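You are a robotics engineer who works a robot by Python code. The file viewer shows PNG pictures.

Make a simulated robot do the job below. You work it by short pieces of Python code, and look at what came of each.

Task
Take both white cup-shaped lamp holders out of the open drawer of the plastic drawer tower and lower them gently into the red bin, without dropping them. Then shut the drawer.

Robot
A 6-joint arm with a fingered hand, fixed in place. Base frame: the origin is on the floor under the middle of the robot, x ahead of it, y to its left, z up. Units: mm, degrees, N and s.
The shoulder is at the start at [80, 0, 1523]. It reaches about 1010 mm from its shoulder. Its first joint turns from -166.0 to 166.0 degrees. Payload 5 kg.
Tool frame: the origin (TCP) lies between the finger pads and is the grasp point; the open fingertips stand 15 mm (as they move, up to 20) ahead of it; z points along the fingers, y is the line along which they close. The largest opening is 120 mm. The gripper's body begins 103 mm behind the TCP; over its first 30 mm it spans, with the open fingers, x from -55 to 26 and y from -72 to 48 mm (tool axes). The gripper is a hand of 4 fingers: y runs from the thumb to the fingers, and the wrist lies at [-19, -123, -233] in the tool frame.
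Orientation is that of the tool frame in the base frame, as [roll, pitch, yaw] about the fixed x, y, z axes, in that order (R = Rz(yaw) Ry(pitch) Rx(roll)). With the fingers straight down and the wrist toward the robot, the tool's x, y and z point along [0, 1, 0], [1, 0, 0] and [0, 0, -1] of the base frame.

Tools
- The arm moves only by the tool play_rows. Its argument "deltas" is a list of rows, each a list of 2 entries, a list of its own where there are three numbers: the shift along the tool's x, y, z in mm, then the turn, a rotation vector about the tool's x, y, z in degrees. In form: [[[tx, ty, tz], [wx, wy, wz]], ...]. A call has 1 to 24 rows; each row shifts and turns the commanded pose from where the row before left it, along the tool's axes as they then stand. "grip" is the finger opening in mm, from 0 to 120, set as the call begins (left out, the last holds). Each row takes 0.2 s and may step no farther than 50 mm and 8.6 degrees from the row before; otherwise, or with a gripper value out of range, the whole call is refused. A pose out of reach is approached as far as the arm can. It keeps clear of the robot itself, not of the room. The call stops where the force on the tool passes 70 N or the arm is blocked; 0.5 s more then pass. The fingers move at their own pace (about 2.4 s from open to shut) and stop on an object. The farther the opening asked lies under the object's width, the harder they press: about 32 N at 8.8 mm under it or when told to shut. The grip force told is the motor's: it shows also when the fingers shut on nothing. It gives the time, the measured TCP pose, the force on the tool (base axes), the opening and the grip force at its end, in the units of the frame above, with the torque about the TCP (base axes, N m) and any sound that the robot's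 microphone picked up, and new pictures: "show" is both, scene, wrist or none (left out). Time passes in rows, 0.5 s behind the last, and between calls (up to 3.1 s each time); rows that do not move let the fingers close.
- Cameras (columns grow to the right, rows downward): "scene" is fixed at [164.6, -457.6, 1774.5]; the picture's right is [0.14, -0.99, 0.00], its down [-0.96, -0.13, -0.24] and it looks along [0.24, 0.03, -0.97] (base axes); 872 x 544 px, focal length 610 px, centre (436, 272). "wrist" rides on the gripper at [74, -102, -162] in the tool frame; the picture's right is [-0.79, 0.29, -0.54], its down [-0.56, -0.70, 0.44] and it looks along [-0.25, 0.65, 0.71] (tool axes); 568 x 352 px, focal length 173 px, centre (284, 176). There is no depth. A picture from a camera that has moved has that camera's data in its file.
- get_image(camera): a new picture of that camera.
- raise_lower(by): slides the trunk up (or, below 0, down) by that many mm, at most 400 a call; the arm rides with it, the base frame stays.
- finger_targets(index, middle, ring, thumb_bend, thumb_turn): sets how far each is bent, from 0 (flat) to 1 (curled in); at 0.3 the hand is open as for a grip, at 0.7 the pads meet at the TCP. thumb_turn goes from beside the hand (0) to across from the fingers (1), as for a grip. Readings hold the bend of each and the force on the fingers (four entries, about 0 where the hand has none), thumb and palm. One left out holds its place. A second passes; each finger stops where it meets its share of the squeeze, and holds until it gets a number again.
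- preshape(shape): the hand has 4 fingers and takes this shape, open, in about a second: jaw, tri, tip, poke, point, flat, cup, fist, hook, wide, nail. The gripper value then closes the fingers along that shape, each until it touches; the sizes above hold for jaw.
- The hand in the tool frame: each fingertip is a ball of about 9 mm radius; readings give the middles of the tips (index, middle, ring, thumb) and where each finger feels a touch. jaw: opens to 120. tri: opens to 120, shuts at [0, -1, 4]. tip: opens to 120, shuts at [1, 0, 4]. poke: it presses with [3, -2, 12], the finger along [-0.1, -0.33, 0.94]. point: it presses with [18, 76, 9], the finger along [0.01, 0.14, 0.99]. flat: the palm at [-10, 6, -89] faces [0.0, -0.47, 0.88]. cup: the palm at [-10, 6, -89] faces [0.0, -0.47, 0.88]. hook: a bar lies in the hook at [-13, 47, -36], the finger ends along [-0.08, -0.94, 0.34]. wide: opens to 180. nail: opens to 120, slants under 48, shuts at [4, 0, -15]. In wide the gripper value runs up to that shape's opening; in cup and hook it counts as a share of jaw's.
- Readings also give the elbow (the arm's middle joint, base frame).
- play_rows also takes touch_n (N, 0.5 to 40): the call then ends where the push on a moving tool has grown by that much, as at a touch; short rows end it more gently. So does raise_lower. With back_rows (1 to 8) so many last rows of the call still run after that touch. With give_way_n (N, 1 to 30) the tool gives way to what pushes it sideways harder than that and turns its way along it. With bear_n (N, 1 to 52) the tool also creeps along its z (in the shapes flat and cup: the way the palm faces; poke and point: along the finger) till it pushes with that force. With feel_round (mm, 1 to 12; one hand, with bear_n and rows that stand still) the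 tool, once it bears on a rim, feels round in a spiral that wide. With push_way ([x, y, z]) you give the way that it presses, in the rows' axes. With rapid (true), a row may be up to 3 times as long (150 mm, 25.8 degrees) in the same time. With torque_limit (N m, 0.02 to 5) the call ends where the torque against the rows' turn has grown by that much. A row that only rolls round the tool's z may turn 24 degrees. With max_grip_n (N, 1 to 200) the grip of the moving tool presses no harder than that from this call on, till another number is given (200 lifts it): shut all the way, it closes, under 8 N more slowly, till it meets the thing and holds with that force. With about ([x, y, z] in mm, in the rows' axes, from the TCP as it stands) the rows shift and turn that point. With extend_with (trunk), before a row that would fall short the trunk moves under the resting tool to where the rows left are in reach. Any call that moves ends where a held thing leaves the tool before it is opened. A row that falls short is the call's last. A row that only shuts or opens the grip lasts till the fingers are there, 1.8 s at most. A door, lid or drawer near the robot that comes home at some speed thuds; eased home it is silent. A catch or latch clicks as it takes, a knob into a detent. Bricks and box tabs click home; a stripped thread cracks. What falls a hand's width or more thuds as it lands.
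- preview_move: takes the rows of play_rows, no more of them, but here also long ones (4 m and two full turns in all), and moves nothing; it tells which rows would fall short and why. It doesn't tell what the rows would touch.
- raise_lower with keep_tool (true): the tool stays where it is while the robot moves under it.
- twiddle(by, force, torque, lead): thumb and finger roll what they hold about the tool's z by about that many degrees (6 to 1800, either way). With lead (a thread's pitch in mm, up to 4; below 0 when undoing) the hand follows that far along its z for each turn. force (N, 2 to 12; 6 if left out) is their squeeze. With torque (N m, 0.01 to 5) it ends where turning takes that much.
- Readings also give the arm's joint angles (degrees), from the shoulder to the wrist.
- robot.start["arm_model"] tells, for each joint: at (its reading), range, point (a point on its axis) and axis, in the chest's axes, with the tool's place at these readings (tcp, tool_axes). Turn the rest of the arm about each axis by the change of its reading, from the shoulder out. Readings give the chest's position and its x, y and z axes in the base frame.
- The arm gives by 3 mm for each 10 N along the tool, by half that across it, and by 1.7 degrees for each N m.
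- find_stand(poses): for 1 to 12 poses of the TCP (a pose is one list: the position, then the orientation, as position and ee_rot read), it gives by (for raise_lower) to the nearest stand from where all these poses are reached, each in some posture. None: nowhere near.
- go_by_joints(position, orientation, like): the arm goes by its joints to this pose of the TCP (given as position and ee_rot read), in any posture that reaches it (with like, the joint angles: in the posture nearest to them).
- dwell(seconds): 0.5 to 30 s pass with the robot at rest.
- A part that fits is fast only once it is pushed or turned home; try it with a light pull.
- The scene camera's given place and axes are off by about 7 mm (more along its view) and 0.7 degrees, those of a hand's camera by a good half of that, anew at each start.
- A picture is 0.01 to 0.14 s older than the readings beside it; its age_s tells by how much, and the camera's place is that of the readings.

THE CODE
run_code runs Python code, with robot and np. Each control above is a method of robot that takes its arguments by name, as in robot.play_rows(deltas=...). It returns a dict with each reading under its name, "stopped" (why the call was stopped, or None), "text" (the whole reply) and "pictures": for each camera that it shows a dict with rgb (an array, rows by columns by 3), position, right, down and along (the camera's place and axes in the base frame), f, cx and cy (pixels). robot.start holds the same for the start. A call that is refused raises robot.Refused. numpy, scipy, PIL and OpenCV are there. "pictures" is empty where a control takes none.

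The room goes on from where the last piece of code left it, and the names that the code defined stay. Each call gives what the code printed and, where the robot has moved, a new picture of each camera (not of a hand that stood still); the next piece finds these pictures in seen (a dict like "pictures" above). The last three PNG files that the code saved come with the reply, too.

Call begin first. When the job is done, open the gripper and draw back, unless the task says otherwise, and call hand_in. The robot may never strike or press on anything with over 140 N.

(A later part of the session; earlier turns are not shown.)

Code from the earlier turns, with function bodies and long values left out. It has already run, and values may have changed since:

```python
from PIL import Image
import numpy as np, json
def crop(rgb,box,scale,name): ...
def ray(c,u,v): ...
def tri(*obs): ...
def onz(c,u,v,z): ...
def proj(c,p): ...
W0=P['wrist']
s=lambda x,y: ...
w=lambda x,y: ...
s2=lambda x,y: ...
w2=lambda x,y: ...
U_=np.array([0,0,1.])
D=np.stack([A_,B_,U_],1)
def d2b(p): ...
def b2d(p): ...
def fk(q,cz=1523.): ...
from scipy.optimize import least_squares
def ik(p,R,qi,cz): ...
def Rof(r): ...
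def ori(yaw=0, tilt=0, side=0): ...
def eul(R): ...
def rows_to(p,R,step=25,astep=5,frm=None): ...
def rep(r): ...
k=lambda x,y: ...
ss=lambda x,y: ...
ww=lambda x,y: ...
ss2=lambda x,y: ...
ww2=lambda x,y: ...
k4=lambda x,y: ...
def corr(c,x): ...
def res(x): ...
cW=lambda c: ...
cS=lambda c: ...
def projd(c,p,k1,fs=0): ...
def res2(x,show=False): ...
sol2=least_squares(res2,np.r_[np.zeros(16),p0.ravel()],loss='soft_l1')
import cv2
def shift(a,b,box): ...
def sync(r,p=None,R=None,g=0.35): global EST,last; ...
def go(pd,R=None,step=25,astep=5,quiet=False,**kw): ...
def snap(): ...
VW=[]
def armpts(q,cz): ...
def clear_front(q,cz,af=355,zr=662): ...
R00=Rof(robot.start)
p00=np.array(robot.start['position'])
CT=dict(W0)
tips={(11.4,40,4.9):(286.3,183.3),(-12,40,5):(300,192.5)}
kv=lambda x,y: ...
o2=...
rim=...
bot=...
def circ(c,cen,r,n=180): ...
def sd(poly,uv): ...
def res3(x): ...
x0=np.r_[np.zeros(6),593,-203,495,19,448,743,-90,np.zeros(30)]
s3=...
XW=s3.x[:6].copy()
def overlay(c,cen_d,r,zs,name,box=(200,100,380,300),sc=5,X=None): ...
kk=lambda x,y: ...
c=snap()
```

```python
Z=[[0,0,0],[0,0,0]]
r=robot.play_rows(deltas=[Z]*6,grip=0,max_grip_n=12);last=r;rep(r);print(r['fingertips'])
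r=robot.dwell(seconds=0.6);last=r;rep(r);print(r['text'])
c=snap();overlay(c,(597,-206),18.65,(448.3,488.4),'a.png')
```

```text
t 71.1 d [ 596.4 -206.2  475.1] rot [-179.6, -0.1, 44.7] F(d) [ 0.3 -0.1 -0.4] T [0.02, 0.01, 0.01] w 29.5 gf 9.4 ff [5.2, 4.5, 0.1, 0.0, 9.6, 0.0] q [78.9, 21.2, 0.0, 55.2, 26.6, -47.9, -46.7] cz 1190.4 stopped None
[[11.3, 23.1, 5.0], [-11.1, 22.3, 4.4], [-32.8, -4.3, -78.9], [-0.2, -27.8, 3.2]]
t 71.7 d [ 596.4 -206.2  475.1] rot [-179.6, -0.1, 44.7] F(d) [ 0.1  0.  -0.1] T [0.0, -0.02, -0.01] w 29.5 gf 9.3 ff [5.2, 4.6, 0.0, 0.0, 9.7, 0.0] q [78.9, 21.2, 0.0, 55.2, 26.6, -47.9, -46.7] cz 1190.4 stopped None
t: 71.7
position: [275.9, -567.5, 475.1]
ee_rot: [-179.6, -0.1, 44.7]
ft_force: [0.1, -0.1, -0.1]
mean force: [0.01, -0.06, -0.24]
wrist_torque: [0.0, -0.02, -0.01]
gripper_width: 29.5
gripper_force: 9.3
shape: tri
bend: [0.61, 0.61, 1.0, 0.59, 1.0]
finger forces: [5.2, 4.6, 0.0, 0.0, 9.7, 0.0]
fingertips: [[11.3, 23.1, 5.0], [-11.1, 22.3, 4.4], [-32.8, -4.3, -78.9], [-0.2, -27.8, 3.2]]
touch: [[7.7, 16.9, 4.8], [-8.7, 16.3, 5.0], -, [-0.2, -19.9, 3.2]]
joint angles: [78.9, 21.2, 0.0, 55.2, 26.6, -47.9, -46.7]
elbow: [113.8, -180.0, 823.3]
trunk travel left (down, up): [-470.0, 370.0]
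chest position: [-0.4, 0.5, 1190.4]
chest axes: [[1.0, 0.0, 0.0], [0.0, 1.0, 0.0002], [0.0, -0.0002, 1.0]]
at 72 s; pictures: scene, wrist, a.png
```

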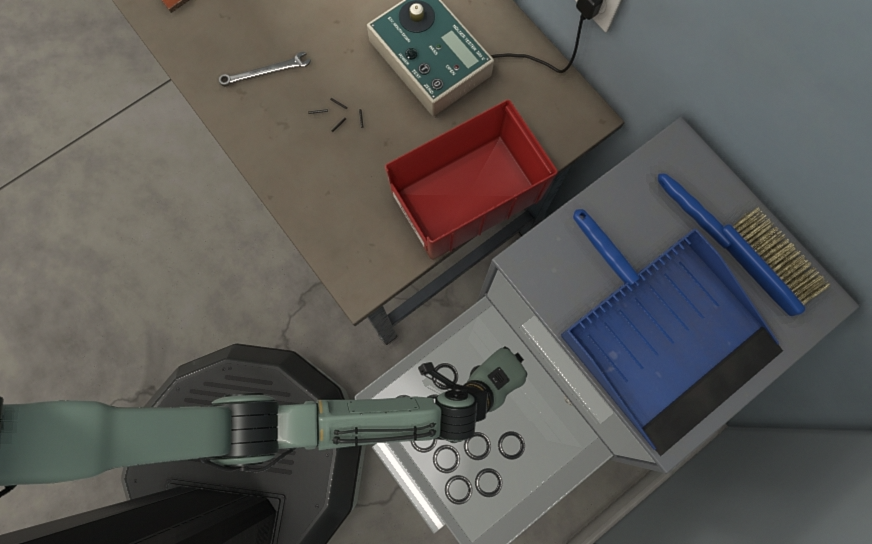

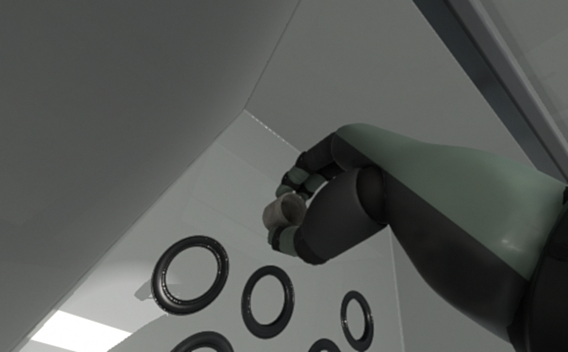

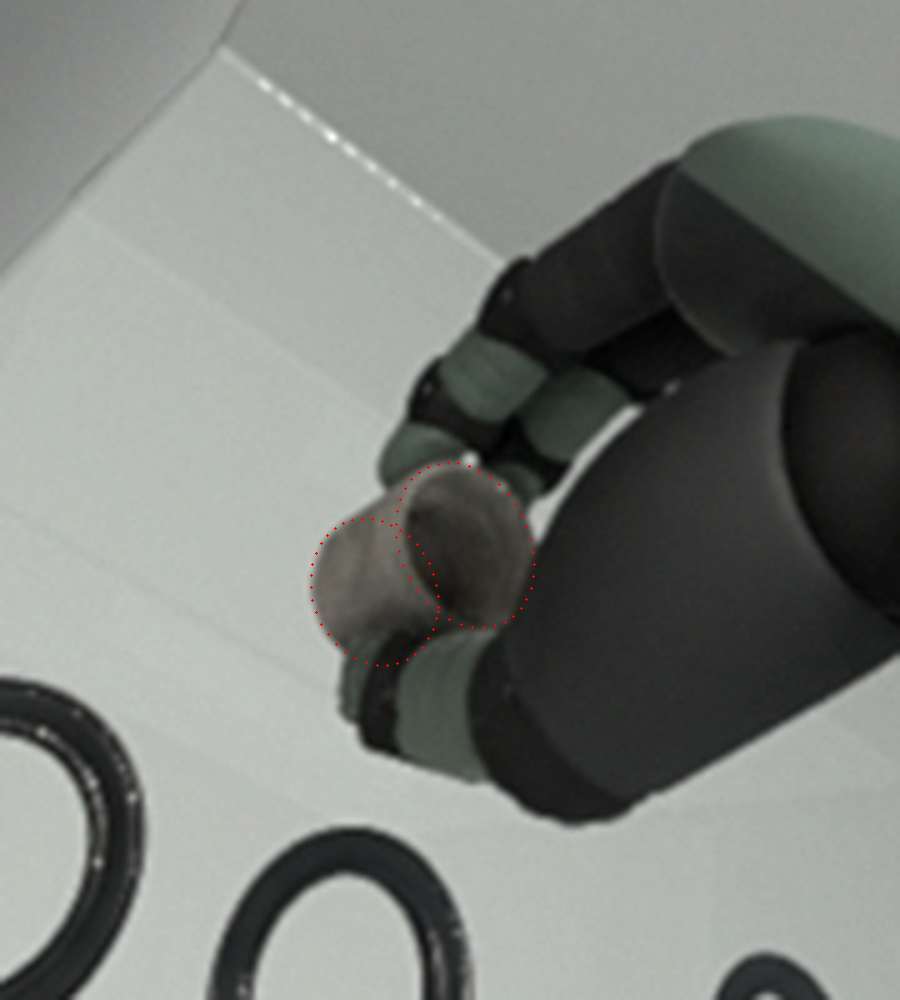

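```python
r=go([596,-208,510],ori(),step=6)
assert not r['stopped'] and r['gripper_width']>25
r=go([540,-240,590],ori(),step=12)
assert not r['stopped'] and r['gripper_width']>25
r=go([520,-240,700],ori(),step=15)
assert not r['stopped'] and r['gripper_width']>25
r=robot.raise_lower(by=260);sync(r);rep(r)
for pd,R in (([520,-240,960],ori()),([600,-50,960],ori(-7)),([690,75,960],ori(-7)),([690,75,778],ori(-7))):
    q,e=ik(d2b(pd),R,last['joint angles'],last['chest position'][2]);print(pd,q,e,armpts(q,last['chest position'][2]))
```

```text
t 73.9 d [ 597.4 -207.9  508.7] rot [-179.6, -0.1, 44.7] F(d) [ 0.3  0.6 -0.3] T [0.0, -0.01, 0.01] w 29.5 gf 9.7 ff [5.1, 4.7, 0.0, 0.1, 9.6, 0.0] q [79.1, 19.6, 0.0, 63.9, 24.2, -54.3, -43.0] cz 1190.4 stopped None
t 76.2 d [ 537.2 -240.1  589.4] rot [179.9, 0.2, 44.6] F(d) [ 0.2 -0.1 -1.1] T [-0.01, -0.02, -0.01] w 29.5 gf 9.8 ff [5.2, 4.6, 0.0, 0.1, 9.5, 0.1] q [86.3, 13.8, 0.0, 85.7, 24.6, -71.4, -43.2] cz 1190.4 stopped None
t 78.1 d [ 521.4 -240.4  699.2] rot [179.7, 0.0, 45.0] F(d) [ 0.8 -0.2 -0.1] T [0.0, 0.0, 0.06] w 29.5 gf 9.0 ff [5.1, 4.6, 0.0, 0.0, 9.4, 0.1] q [87.9, 15.4, 0.0, 102.2, 24.4, -88.6, -37.1] cz 1190.4 stopped None
t 81.8 d [ 520.3 -241.   958.1] rot [179.8, -0.1, 45.0] F(d) [ 0.7  0.1 -0.4] T [0.02, 0.0, 0.03] w 30.3 gf 9.4 ff [5.1, 5.1, 0.1, 0.0, 9.8, 0.1] q [87.9, 15.6, 0.0, 102.3, 24.4, -89.0, -37.0] cz 1448.9 stopped None
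[520, -240, 960] [ 87.9  15.6   0.  102.5  24.2 -89.2 -36.9] 0.0 {'elbow': array([ 164. ,  -43.1, 1067.3]), 'fore': array([ 247.6, -120.8, 1084.4]), 'wrist': array([ 396.9, -259.6, 1193.3]), 'fl': array([ 439.1, -259.6, 1137.5]), 'cam': array([ 417.9, -166.2, 1122.3])}
[600, -50, 960] [ 59.8  11.6   0.  108.2   4.8 -83.   -6.8] 0.0 {'elbow': array([ 172.2,   26.3, 1058. ]), 'fore': array([ 282.1,   -2.8, 1078.5]), 'wrist': array([ 475.9,  -54. , 1193.4]), 'fl': array([ 517.8,  -59.1, 1137.5]), 'cam': array([ 508.1,   36.2, 1122.5])}
[690, 75, 960] [ 43.4  21.5   0.   93.5  -5.2 -78.4   7.9] 0.0 {'elbow': array([ 241.5,   62.1, 1084.4]), 'fore': array([ 356.4,   65.3, 1095.3]), 'wrist': array([ 565.8,   71.1, 1193. ]), 'fl': array([ 607.5,   66. , 1137.1]), 'cam': array([ 597.7,  161.3, 1122. ])}
[690, 75, 778] [ 43.4  19.8   0.   65.2  -6.9 -48.5  11.4] 0.0 {'elbow': array([ 230.6,   61.7, 1079.1]), 'fore': array([ 335.6,   64.7, 1031.1]), 'wrist': array([ 565.7,   71.1, 1011. ]), 'fl': array([607.5,  65.9, 955.1]), 'cam': array([597.8, 161.2, 939.9])}
at 82 s; pictures: scene, wrist
```

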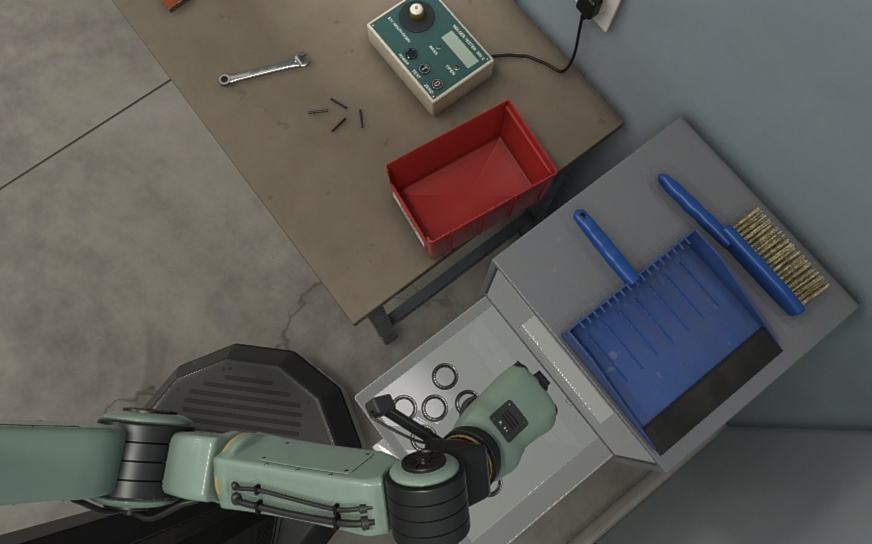

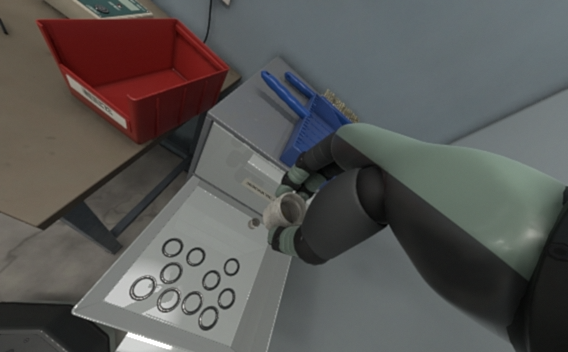

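```python
VB=[snap()]
r=go([570,-40,960],ori(-7),step=20);VB.append(snap())
assert not r['stopped'] and r['gripper_width']>25
r=go([695,70,950],ori(-7),step=20);VB.append(snap())
for i,c in enumerate(VB): crop(c['rgb'],(0,0,568,352),2.5,f'v{i}.png')
```

```text
t 85.0 d [571.8 -39.7 961.8] rot [179.6, -0.3, 38.1] F(d) [-0.5 -0.1 -0.3] T [-0.03, 0.02, 0.03] w 29.5 gf 11.6 ff [6.1, 5.3, 0.1, 0.1, 10.8, 0.0] q [59.5, 7.6, 0.0, 113.8, 4.8, -84.3, -6.5] cz 1448.9 stopped None
t 87.8 d [695.4  68.4 950.5] rot [180.0, 0.3, 38.2] F(d) [0.5 0.5 0.2] T [-0.01, 0.0, -0.02] w 29.2 gf 11.8 ff [6.0, 5.8, 0.0, 0.0, 11.4, 0.0] q [44.1, 21.8, 0.0, 91.5, -4.9, -76.6, 7.1] cz 1448.9 stopped None
at 88 s; pictures: scene, wrist, v0.png, v1.png, v2.png
```

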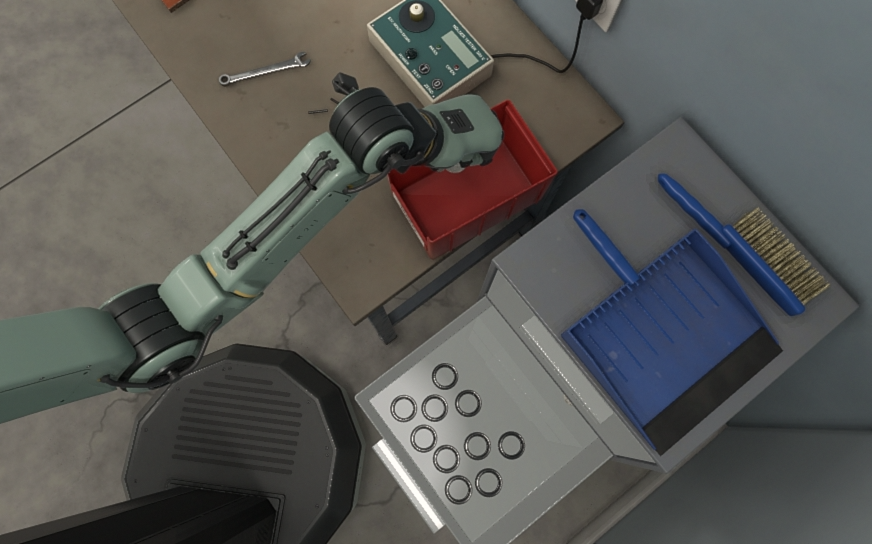

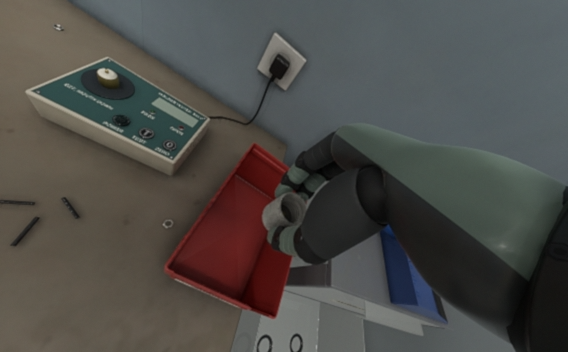

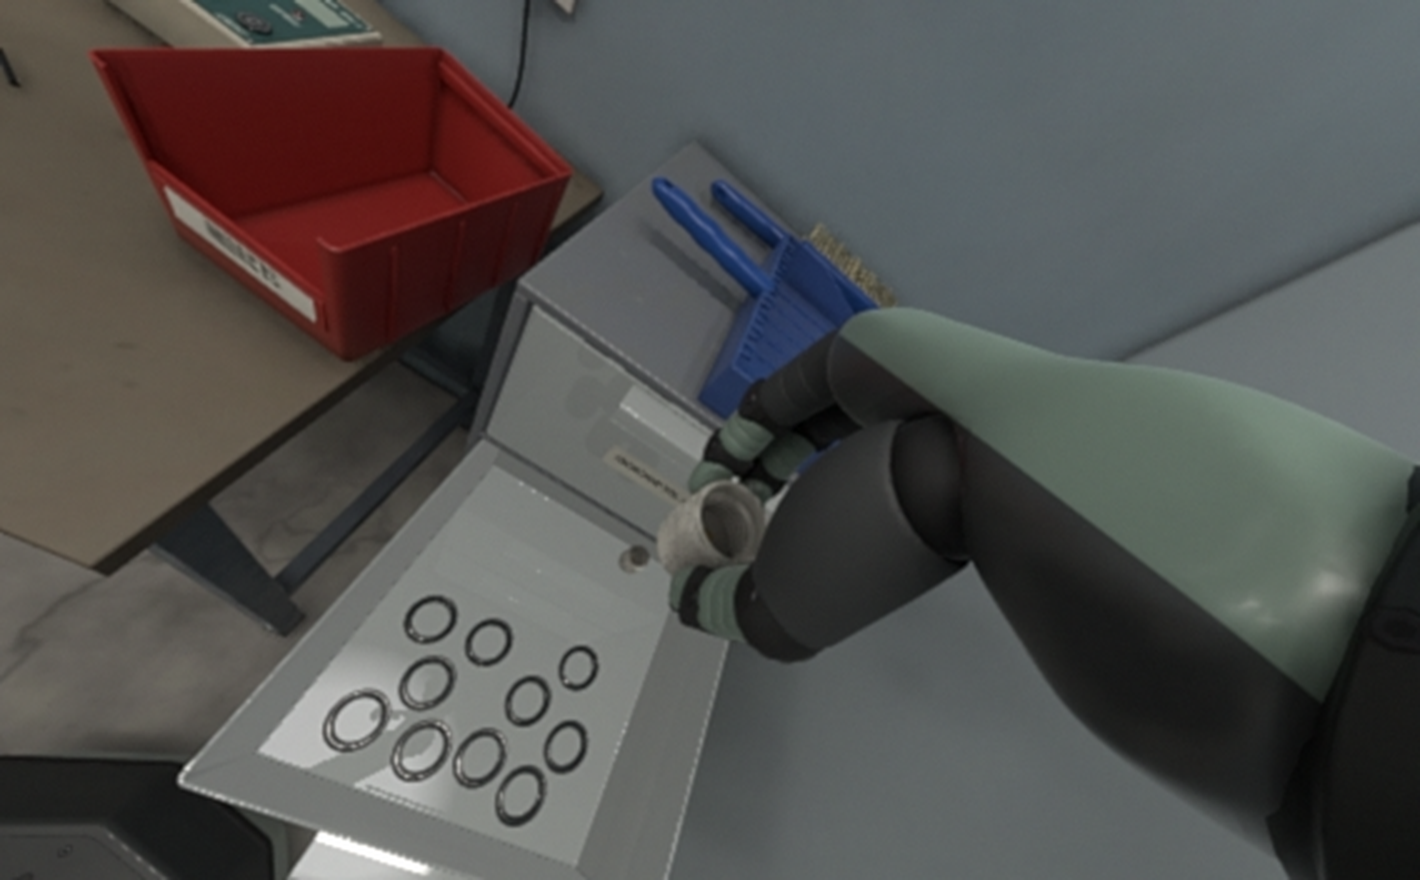

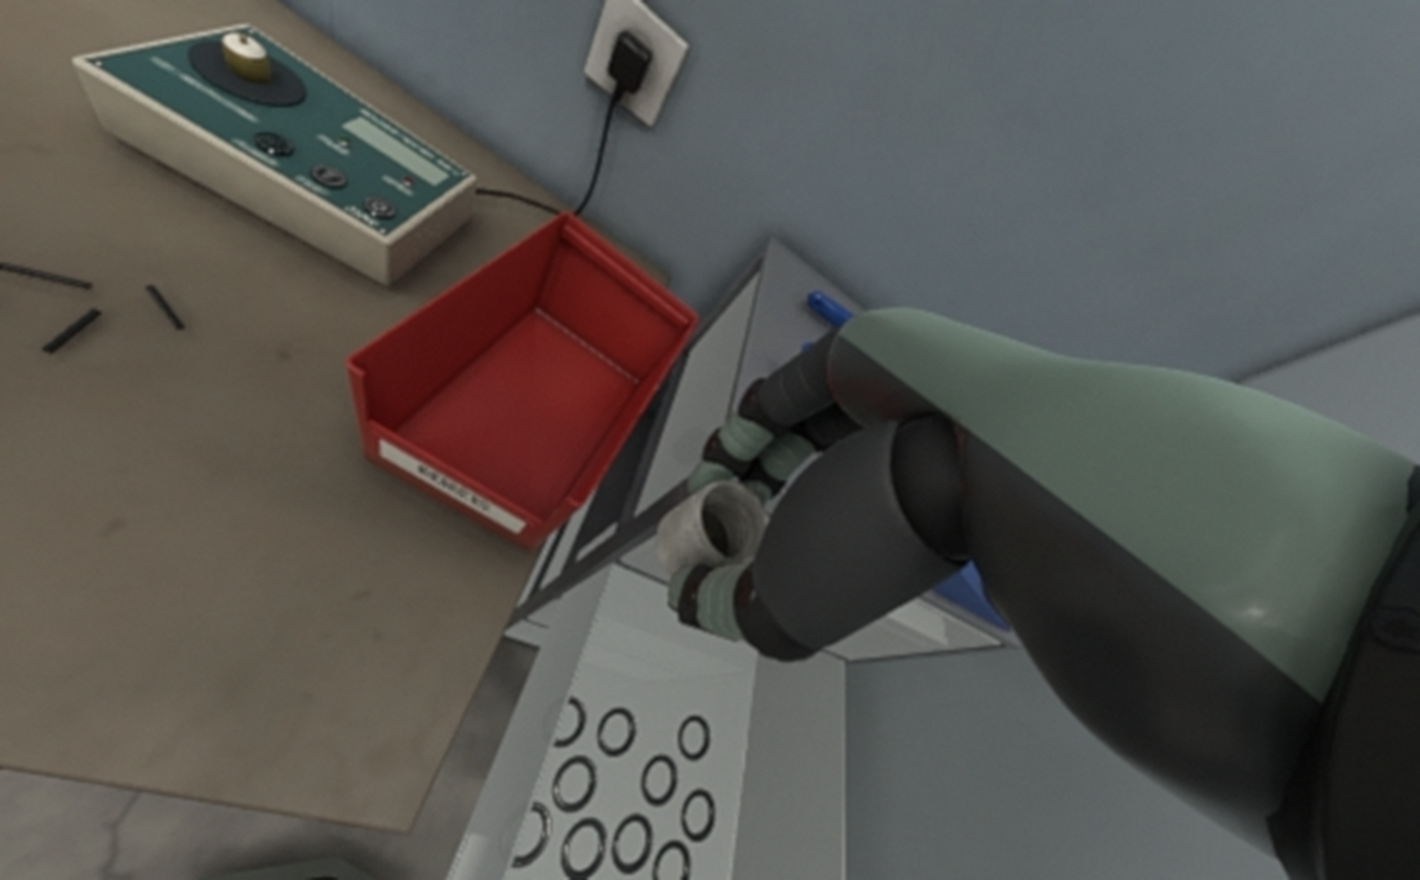

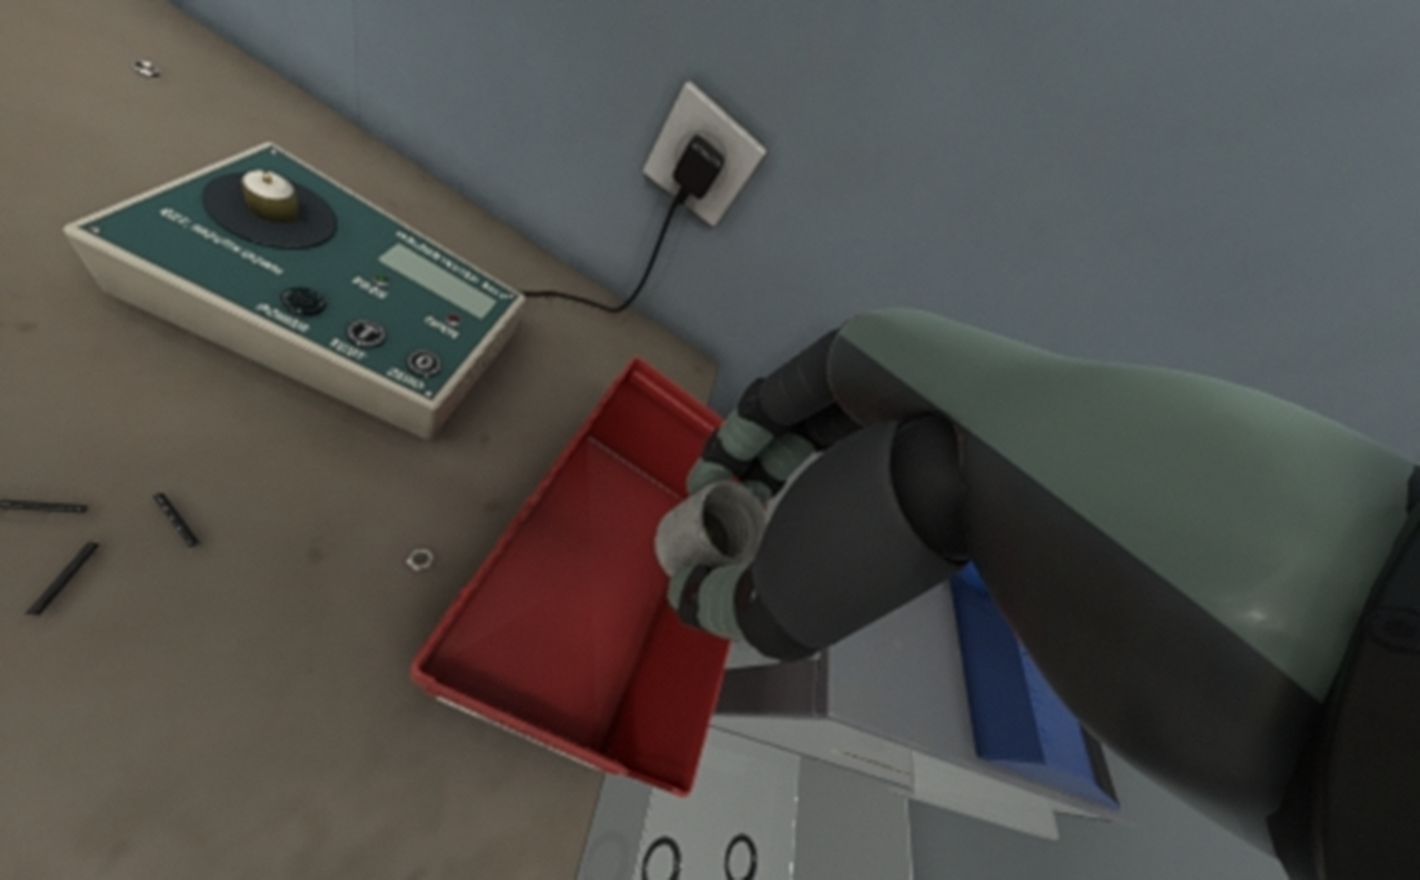

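```python
CB=[corr(c,XW) for c in VB]
def T(*o):
    p,e=tri(*[(CB[i],*k(*uv)) for i,uv in enumerate(o) if uv]);return b2d(p),e
print('FL',T((93,52),(348,361),(412,671)))
print('FR',T((337,253),(581,505),(688,795)))
print('BL',T((441,48),(566,212),(637,358)))
print('BR',T((571,175),(698,318),None))
print('BLin',T((431,171),(538,309),(590,437)))
print('front low L',T((150,162),(368,422),None))
print('tab',T((103,570),(410,832),None))
print('towFL',T((521,285),None,(829,716)))
```

```text
FL (array([617. , 152.5, 868. ]), [0.9, 1.1, 0.8])
FR (array([598.8,   7.2, 866. ]), [0.9, 1.3, 0.7])
BL (array([844. , 123.6, 869.1]), [1.0, 1.0, 0.9])
BR (array([826.8, -21.7, 865.7]), [2.0, 2.0])
BLin (array([835.7, 116. , 754.3]), [1.1, 0.6, 0.6])
front low L (array([617.1, 144.5, 808.8]), [0.2, 0.2])
tab (array([426.2,   0.4, 731.7]), [0.8, 0.8])
towFL (array([652.2, -75.9, 880.1]), [0.3, 0.3])
at 88 s; pictures: none, as the robot has not moved
```

```python
r=go([692,77,900],ori(-7),step=12)
r=go([692,77,795],ori(-7),step=5,touch_n=3)
assert not r['stopped']
r=go([692,77,766],ori(-7),step=1.25,touch_n=2)
r=robot.dwell(seconds=0.6);print(r['text'])
c=robot.get_image(camera='wrist')['pictures']['wrist'];crop(c['rgb'],(130,60,430,352),4,'a.png')
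```

```text
t 89.7 d [691.6  79.6 900.7] rot [180.0, 0.3, 38.2] F(d) [ 0.2 -0.5  0.1] T [0.0, 0.01, 0.0] w 29.2 gf 12.0 ff [6.1, 5.7, 0.1, 0.0, 11.2, 0.0] q [43.0, 19.5, 0.0, 86.4, -5.8, -69.3, 9.0] cz 1448.9 stopped None
t 94.5 d [690.8  78.8 794.2] rot [180.0, 0.3, 38.2] F(d) [-0.4 -0.8 -0.6] T [0.01, -0.02, -0.01] w 28.4 gf 12.2 ff [5.7, 5.0, 0.0, 0.0, 11.6, 0.1] q [42.9, 19.5, 0.0, 68.5, -7.0, -51.5, 11.3] cz 1448.9 stopped None
t 99.7 d [691.1  79.1 770.4] rot [180.0, 0.3, 38.2] F(d) [0.  0.  0.8] T [0.01, 0.05, 0.0] w 28.7 gf 12.6 ff [7.4, 6.2, 0.0, 0.0, 12.3, 0.0] q [43.0, 20.5, 0.0, 62.8, -7.4, -46.9, 12.0] cz 1448.9 stopped stopped in row 23: the force on the tool changed by as much as was asked; the commanded pose now lies on the row's line, as far along as the tool got
t: 100.3
position: [546.8, -432.0, 769.5]
ee_rot: [180.0, 0.3, 38.2]
ft_force: [0.6, 1.1, 0.9]
mean force: [-0.02, -0.12, 0.78]
wrist_torque: [-0.05, 0.01, 0.02]
gripper_width: 28.7
gripper_force: 11.7
shape: tri
bend: [0.62, 0.62, 1.0, 0.59, 1.0]
finger forces: [7.4, 6.3, 0.0, 0.0, 12.2, 0.0]
fingertips: [[11.3, 21.7, 3.3], [-10.8, 22.3, 5.4], [-32.8, -4.3, -78.9], [0.1, -27.0, 4.2]]
touch: [[8.1, 15.7, 3.6], [-9.4, 15.3, 5.0], -, [-0.1, -20.0, 4.3]]
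joint angles: [42.9, 20.3, 0.0, 63.0, -7.5, -46.9, 12.1]
elbow: [210.1, -120.5, 1079.7]
trunk travel left (down, up): [-728.0, 112.0]
chest position: [1.1, -0.8, 1448.9]
chest axes: [[1.0, 0.0, 0.0], [0.0, 1.0, 0.0001], [0.0, -0.0001, 1.0]]
at 100 s; pictures: scene, wrist, a.png
```

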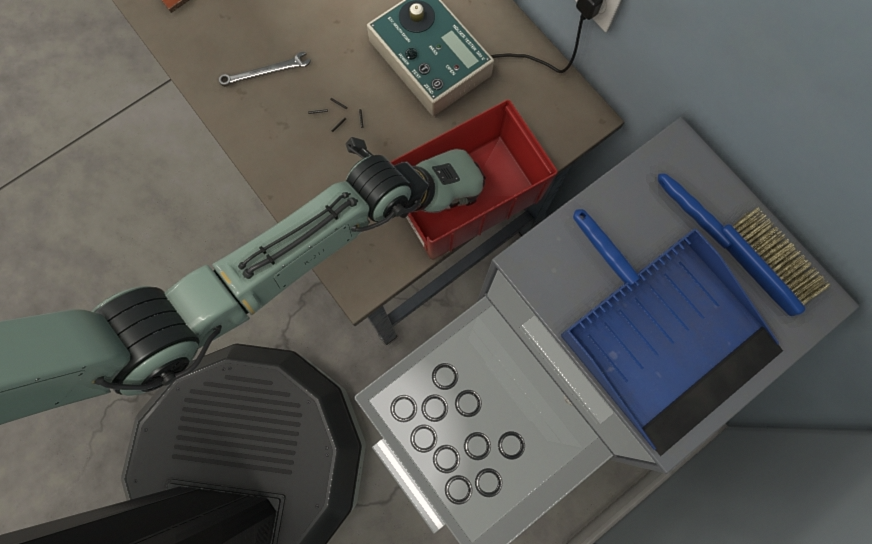

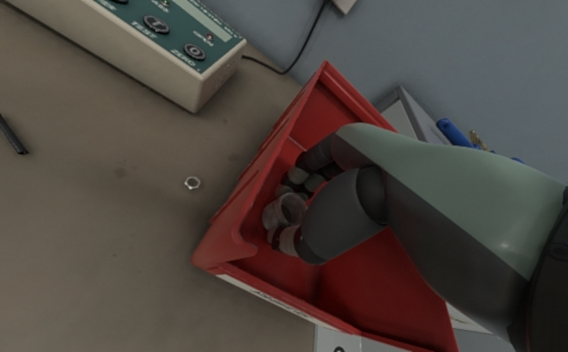

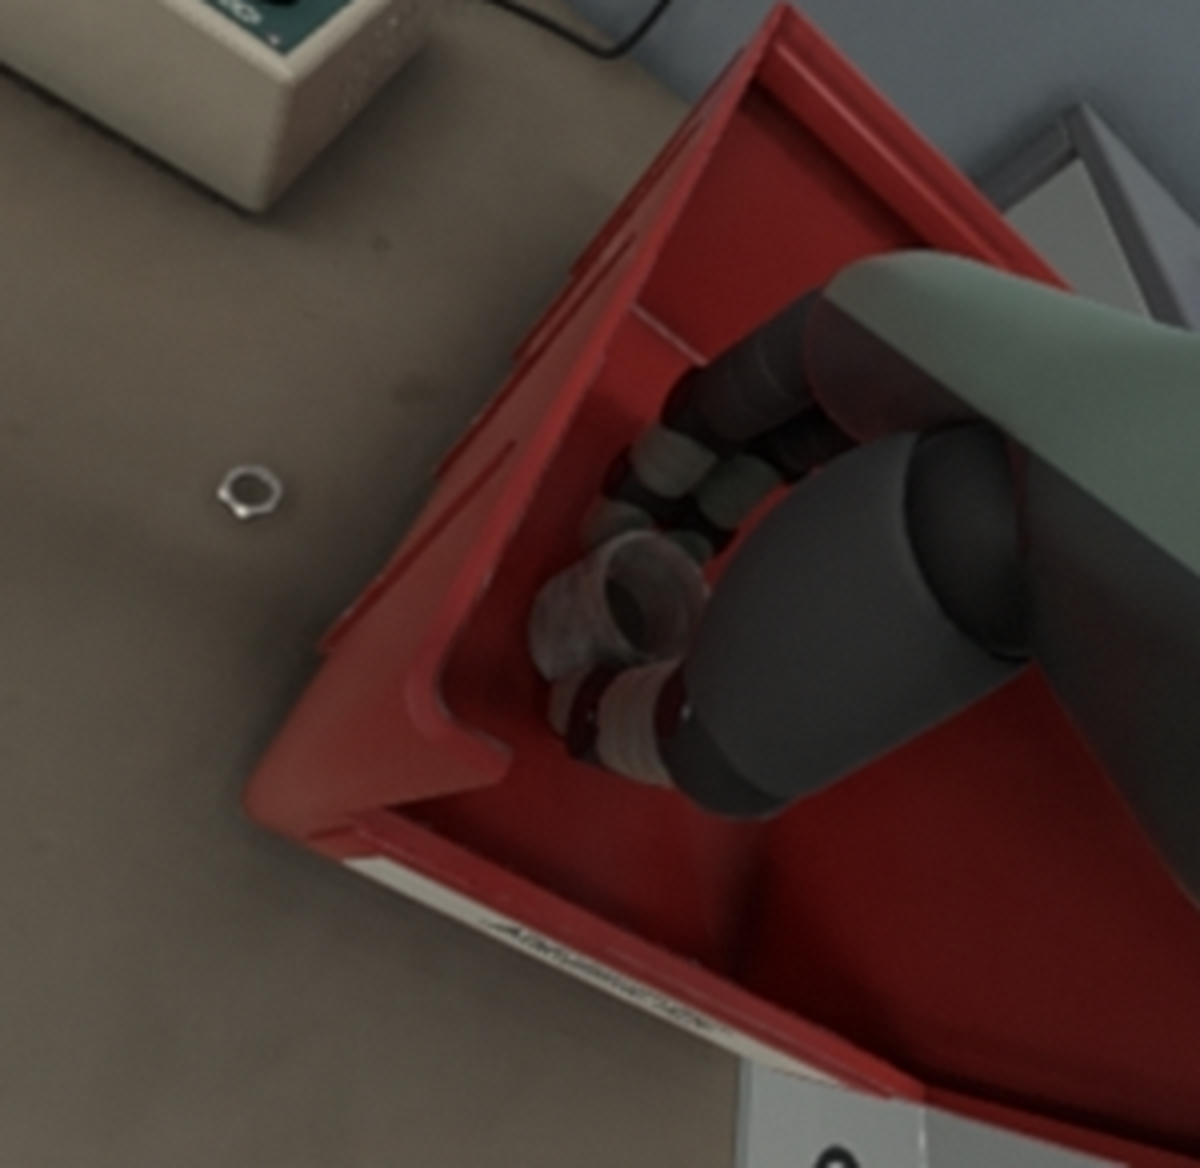

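```python
r=robot.play_rows(deltas=[Z]*3,grip=56);last=r;rep(r)
r=go([691,79,815],ori(-7),step=4,touch_n=4)
assert not r['stopped']
r=go([691,79,950],ori(-7),step=15)
r=go([570,-40,960],ori(-7),step=25)
c=snap();crop(c['rgb'],(100,50,340,260),5,'a.png')
```

```text
t 102.2 d [692.1  81.2 769.3] rot [180.0, 0.3, 38.2] F(d) [-0.1 -1.3 -0.1] T [-0.01, 0.0, -0.02] w 55.5 gf 0.0 ff [0.0, 0.0, 0.0, 0.0, 0.1, 0.0] q [42.9, 20.3, 0.0, 63.0, -7.5, -46.9, 12.1] cz 1448.9 stopped None
t 105.0 d [692.1  78.5 812.3] rot [-179.8, 0.0, 37.9] F(d) [-1.1 -0.2 -0.5] T [-0.02, -0.01, 0.0] w 55.5 gf 0.0 ff [0.0, 0.0, 0.0, 0.0, 0.0, 0.0] q [43.0, 19.2, 0.0, 72.3, -6.6, -55.1, 11.1] cz 1448.9 stopped None
t 107.4 d [689.8  78.8 950.8] rot [-179.8, 0.0, 37.9] F(d) [-0.4 -0.7  0. ] T [-0.01, -0.02, 0.04] w 55.6 gf 0.1 ff [0.1, 0.0, 0.1, 0.0, 0.0, 0.0] q [43.0, 21.1, 0.0, 92.5, -5.6, -77.1, 8.5] cz 1448.9 stopped None
t 109.2 d [570.5 -42.6 961.1] rot [180.0, -0.2, 37.9] F(d) [ 0.4  0.1 -0.4] T [-0.01, 0.02, -0.03] w 55.6 gf 0.0 ff [0.0, 0.0, 0.1, 0.1, 0.0, 0.0] q [59.8, 7.6, 0.0, 113.7, 4.8, -84.6, -6.6] cz 1448.9 stopped None
at 110 s; pictures: scene, wrist, a.png
```

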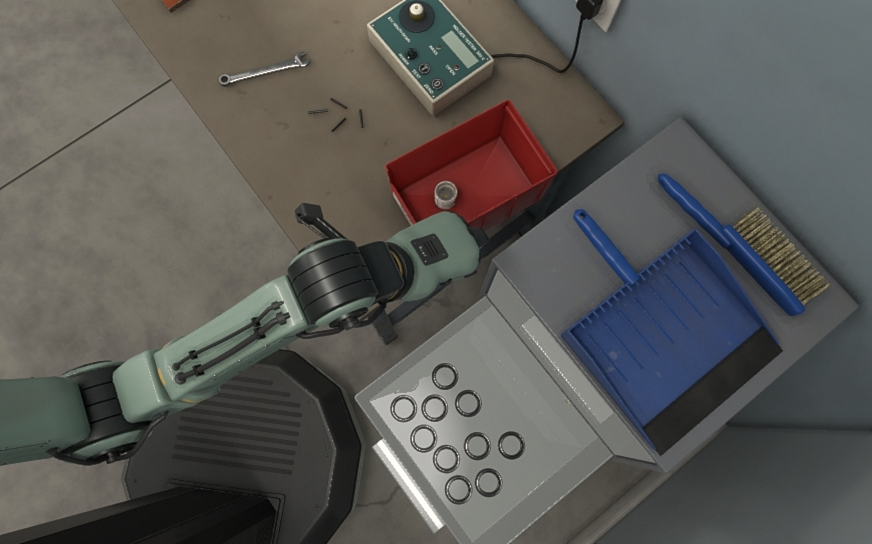

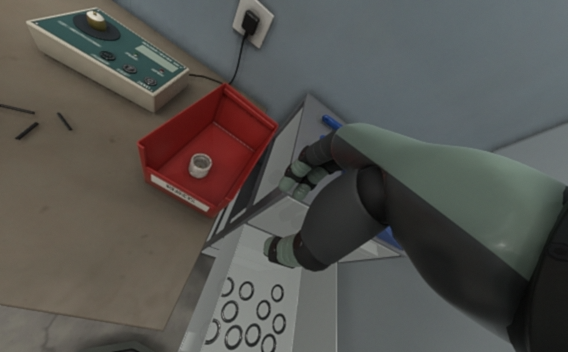

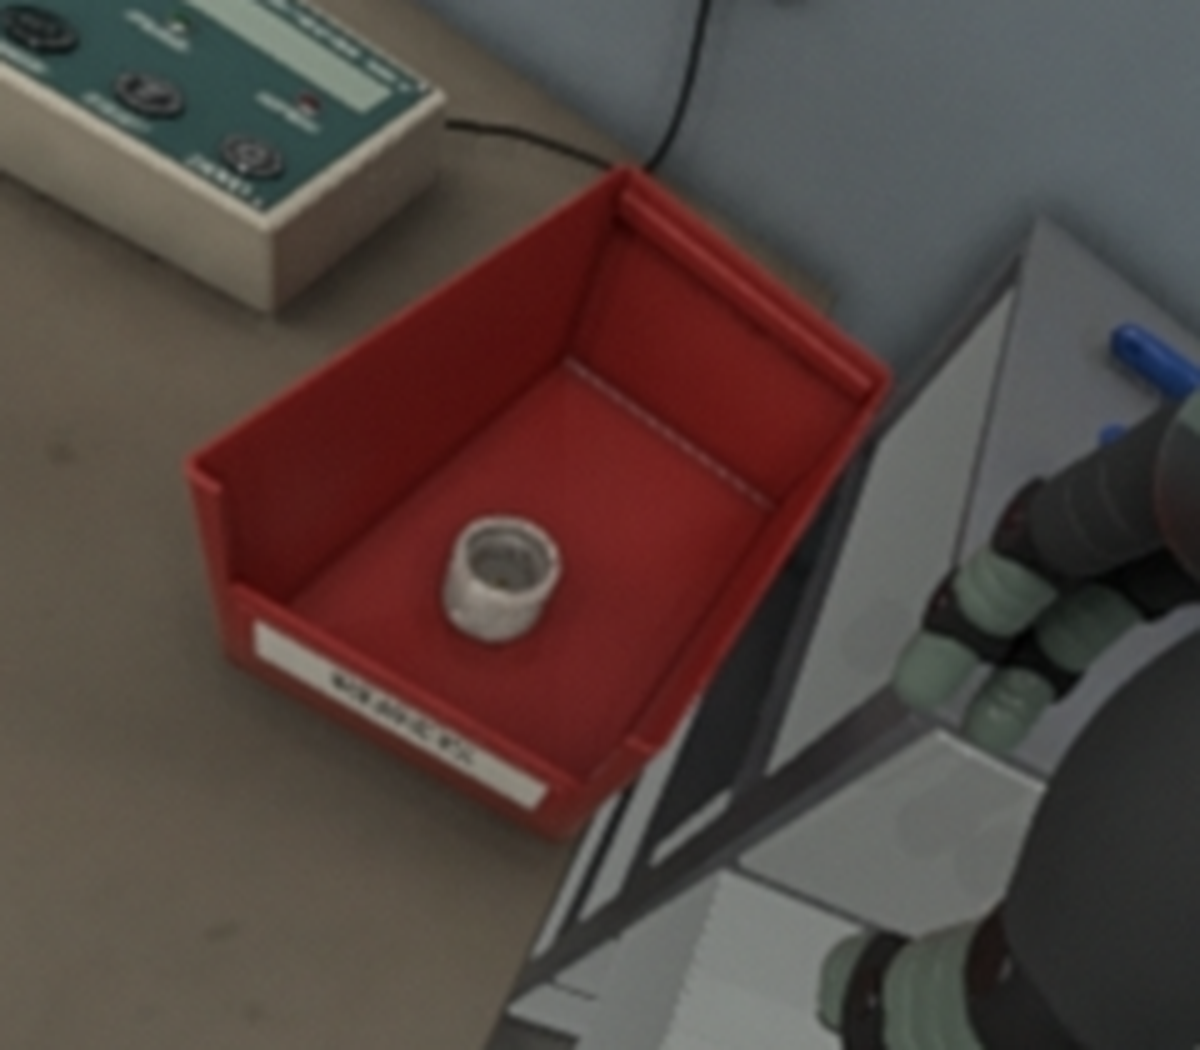

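```python
r=go([510,-270,960],ori(-15),step=25)
r=robot.raise_lower(by=-270);sync(r);rep(r)
VH=[]
r=go([540,-340,610],ori(-15),step=15);VH.append(snap())
r=go([580,-365,545],ori(-30),step=12,astep=3,touch_n=6);VH.append(snap())
for i,c in enumerate(VH): crop(c['rgb'],(130,0,430,250),4,f'v{i}.png')
```

```text
t 112.3 d [ 506.6 -269.2  957.8] rot [-179.8, -0.4, 29.7] F(d) [-0.5  0.2  0. ] T [-0.03, 0.04, 0.01] w 55.6 gf 0.0 ff [0.2, 0.0, 0.0, 0.1, 0.0, 0.0] q [88.9, 14.0, 0.0, 104.4, 17.1, -85.3, -24.8] cz 1448.9 stopped None
t 116.1 d [ 507.3 -271.6  689.4] rot [-180.0, -0.3, 29.7] F(d) [-1.1  0.5  0.2] T [0.02, 0.0, 0.0] w 55.6 gf 0.0 ff [0.0, 0.1, 0.0, 0.0, 0.1, 0.1] q [88.9, 14.0, 0.0, 104.5, 17.0, -85.3, -24.8] cz 1179.1 stopped None
t 118.1 d [ 541.7 -339.5  608.8] rot [-179.9, 0.1, 29.8] F(d) [ 0.2 -0.1 -0.7] T [0.0, -0.02, -0.01] w 55.6 gf 0.0 ff [0.0, 0.0, 0.0, 0.0, 0.0, 0.0] q [91.6, 21.4, 0.0, 79.8, 19.4, -69.6, -33.0] cz 1179.2 stopped None
t 122.2 d [ 579.8 -362.   543.6] rot [-179.9, 0.0, 15.2] F(d) [-0.1  0.3  0.3] T [0.01, -0.01, 0.01] w 55.6 gf 0.1 ff [0.1, 0.0, 0.0, 0.1, 0.0, 0.1] q [87.6, 26.4, 0.0, 61.0, 9.8, -51.5, -16.4] cz 1179.1 stopped None
at 123 s; pictures: scene, wrist, v0.png, v1.png
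```

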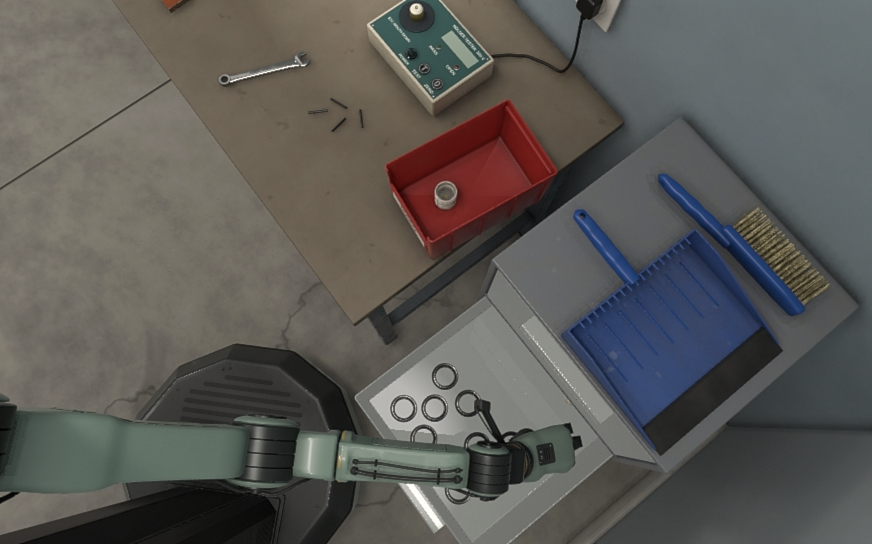

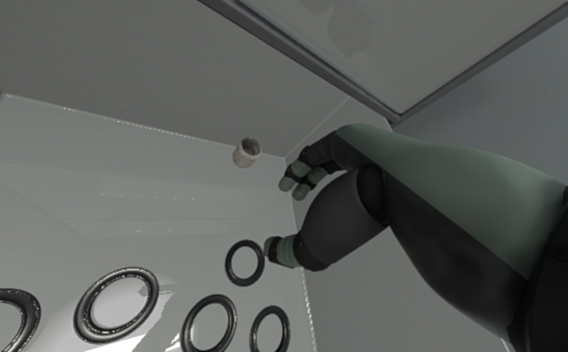

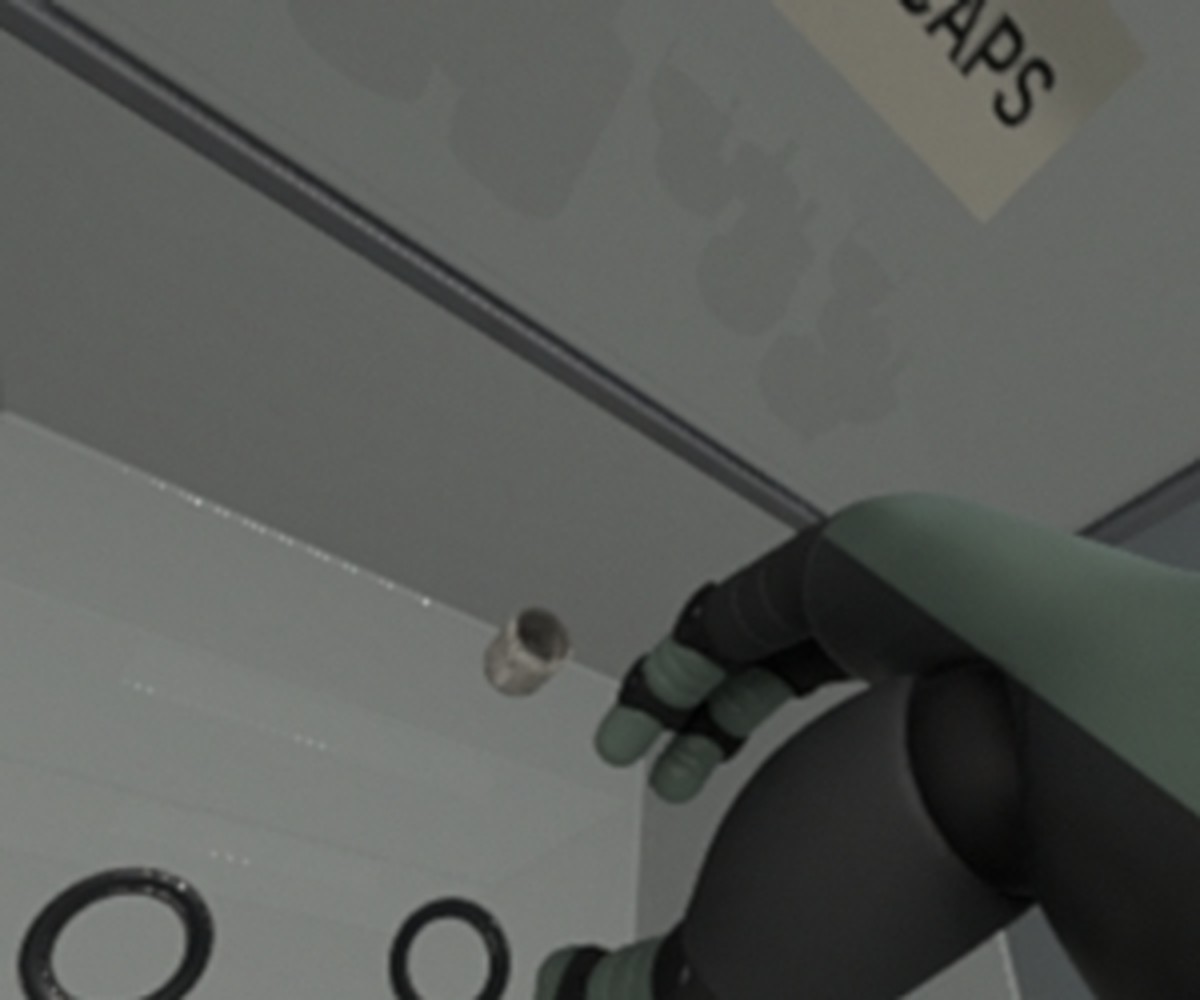

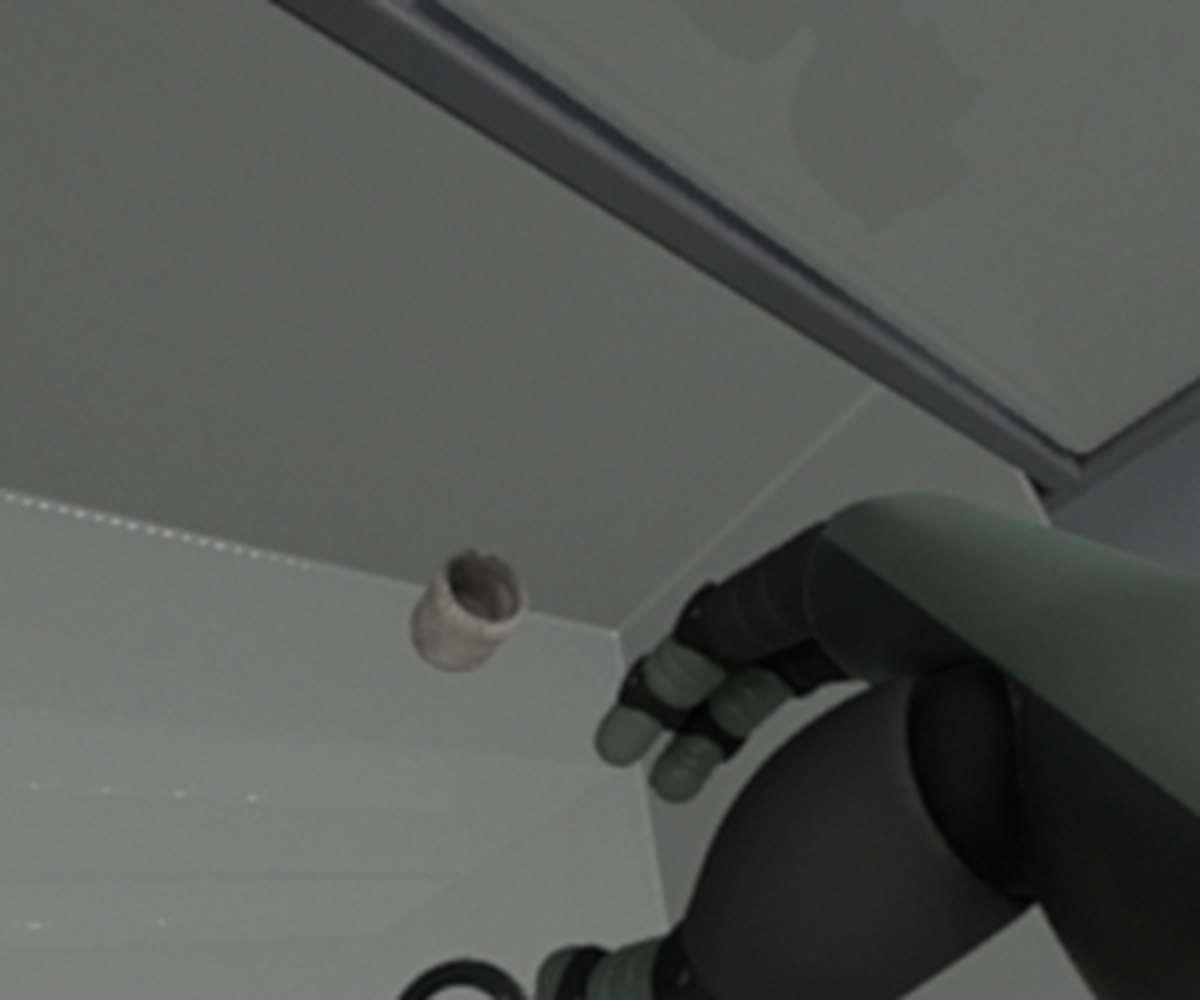

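```python
kh=lambda x,y:(130+x/4,y/4)
CH=[corr(c,XW) for c in VH]
print('rim',b2d(onz(CH[0],*kh(541,635),488.4)),b2d(onz(CH[1],*kh(484,588),488.4)))
def fitcyl(cc,rimp,botp,x0=(700,-347)):
    f=lambda x:np.r_[[sd(circ(cc,d2b([x[0],x[1],488.4]),18.65),p) for p in rimp],[sd(circ(cc,d2b([x[0],x[1],448.3]),18.65),p) for p in botp]]
    s_=least_squares(f,x0,jac=lambda x:np.stack([(f(x+e)-f(x-e))/.4 for e in np.eye(2)*.2],1));return s_.x.round(1),s_.fun.round(1)
print(fitcyl(CH[0],[kh(535,606),kh(572,648),kh(560,617)],[kh(485,660),kh(515,696),kh(494,686)]))
print(fitcyl(CH[1],[kh(526,600),kh(512,565),kh(455,555)],[kh(412,625),kh(455,671),kh(425,657)]))
print('back wall',[b2d(onz(CH[0],*kh(*p),448.3)) for p in [(5,412),(197,501),(426,602),(615,681)]],[b2d(onz(CH[1],*kh(*p),448.3)) for p in [(8,496),(305,565),(617,633),(668,925)]])
# crossbar lower front edge: line along b
L=[(CH[0],kh(0,27)),(CH[0],kh(795,535)),(CH[1],kh(272,0)),(CH[1],kh(1020,470)),(corr(VW[0],XW),kv(476,0)),(corr(VW[0],XW),kv(950,398)),(corr(VW[3],XW),kv(1035,0)),(corr(VW[3],XW),kv(1200,187)),(corr(VW[1],XW),kv(755,0)),(corr(VW[1],XW),kv(1165,405))]
Am=[];bm=[]
for c,uv in L:
    o,d=ray(c,*uv);o=D.T@o;d=D.T@d;n=np.array([d[2],-d[0]]);n/=np.linalg.norm(n);Am.append(n);bm.append(n@o[[0,2]])
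x,*_=np.linalg.lstsq(np.array(Am),np.array(bm),rcond=None);print('bar',x,(np.array(Am)@x-bm).round(1))
```

```text
rim [ 706.1 -348.2  488.4] [ 706.9 -349.7  488.4]
(array([ 707.4, -350. ]), array([-0. ,  0.2, -0.1,  0.3,  0. , -0.2]))
(array([ 707.9, -351.1]), array([ 0.2, -0.6,  0.1,  0. , -0.1, -0.3]))
back wall [array([729.8, -86.5, 448.3]), array([ 727.5, -168.4,  448.3]), array([ 727.7, -290.4,  448.3]), array([ 731.1, -421.3,  448.3])] [array([ 728.8, -190. ,  448.3]), array([ 728.7, -286.7,  448.3]), array([ 731.4, -447.5,  448.3]), array([ 574.2, -449.2,  448.3])]
bar [654.50093814 656.27681173] [-1.2 -2.1  0.5  0.6 -0.   3.5 -0.7 -0.4 -0.2  0. ]
at 123 s; pictures: none, as the robot has not moved
```

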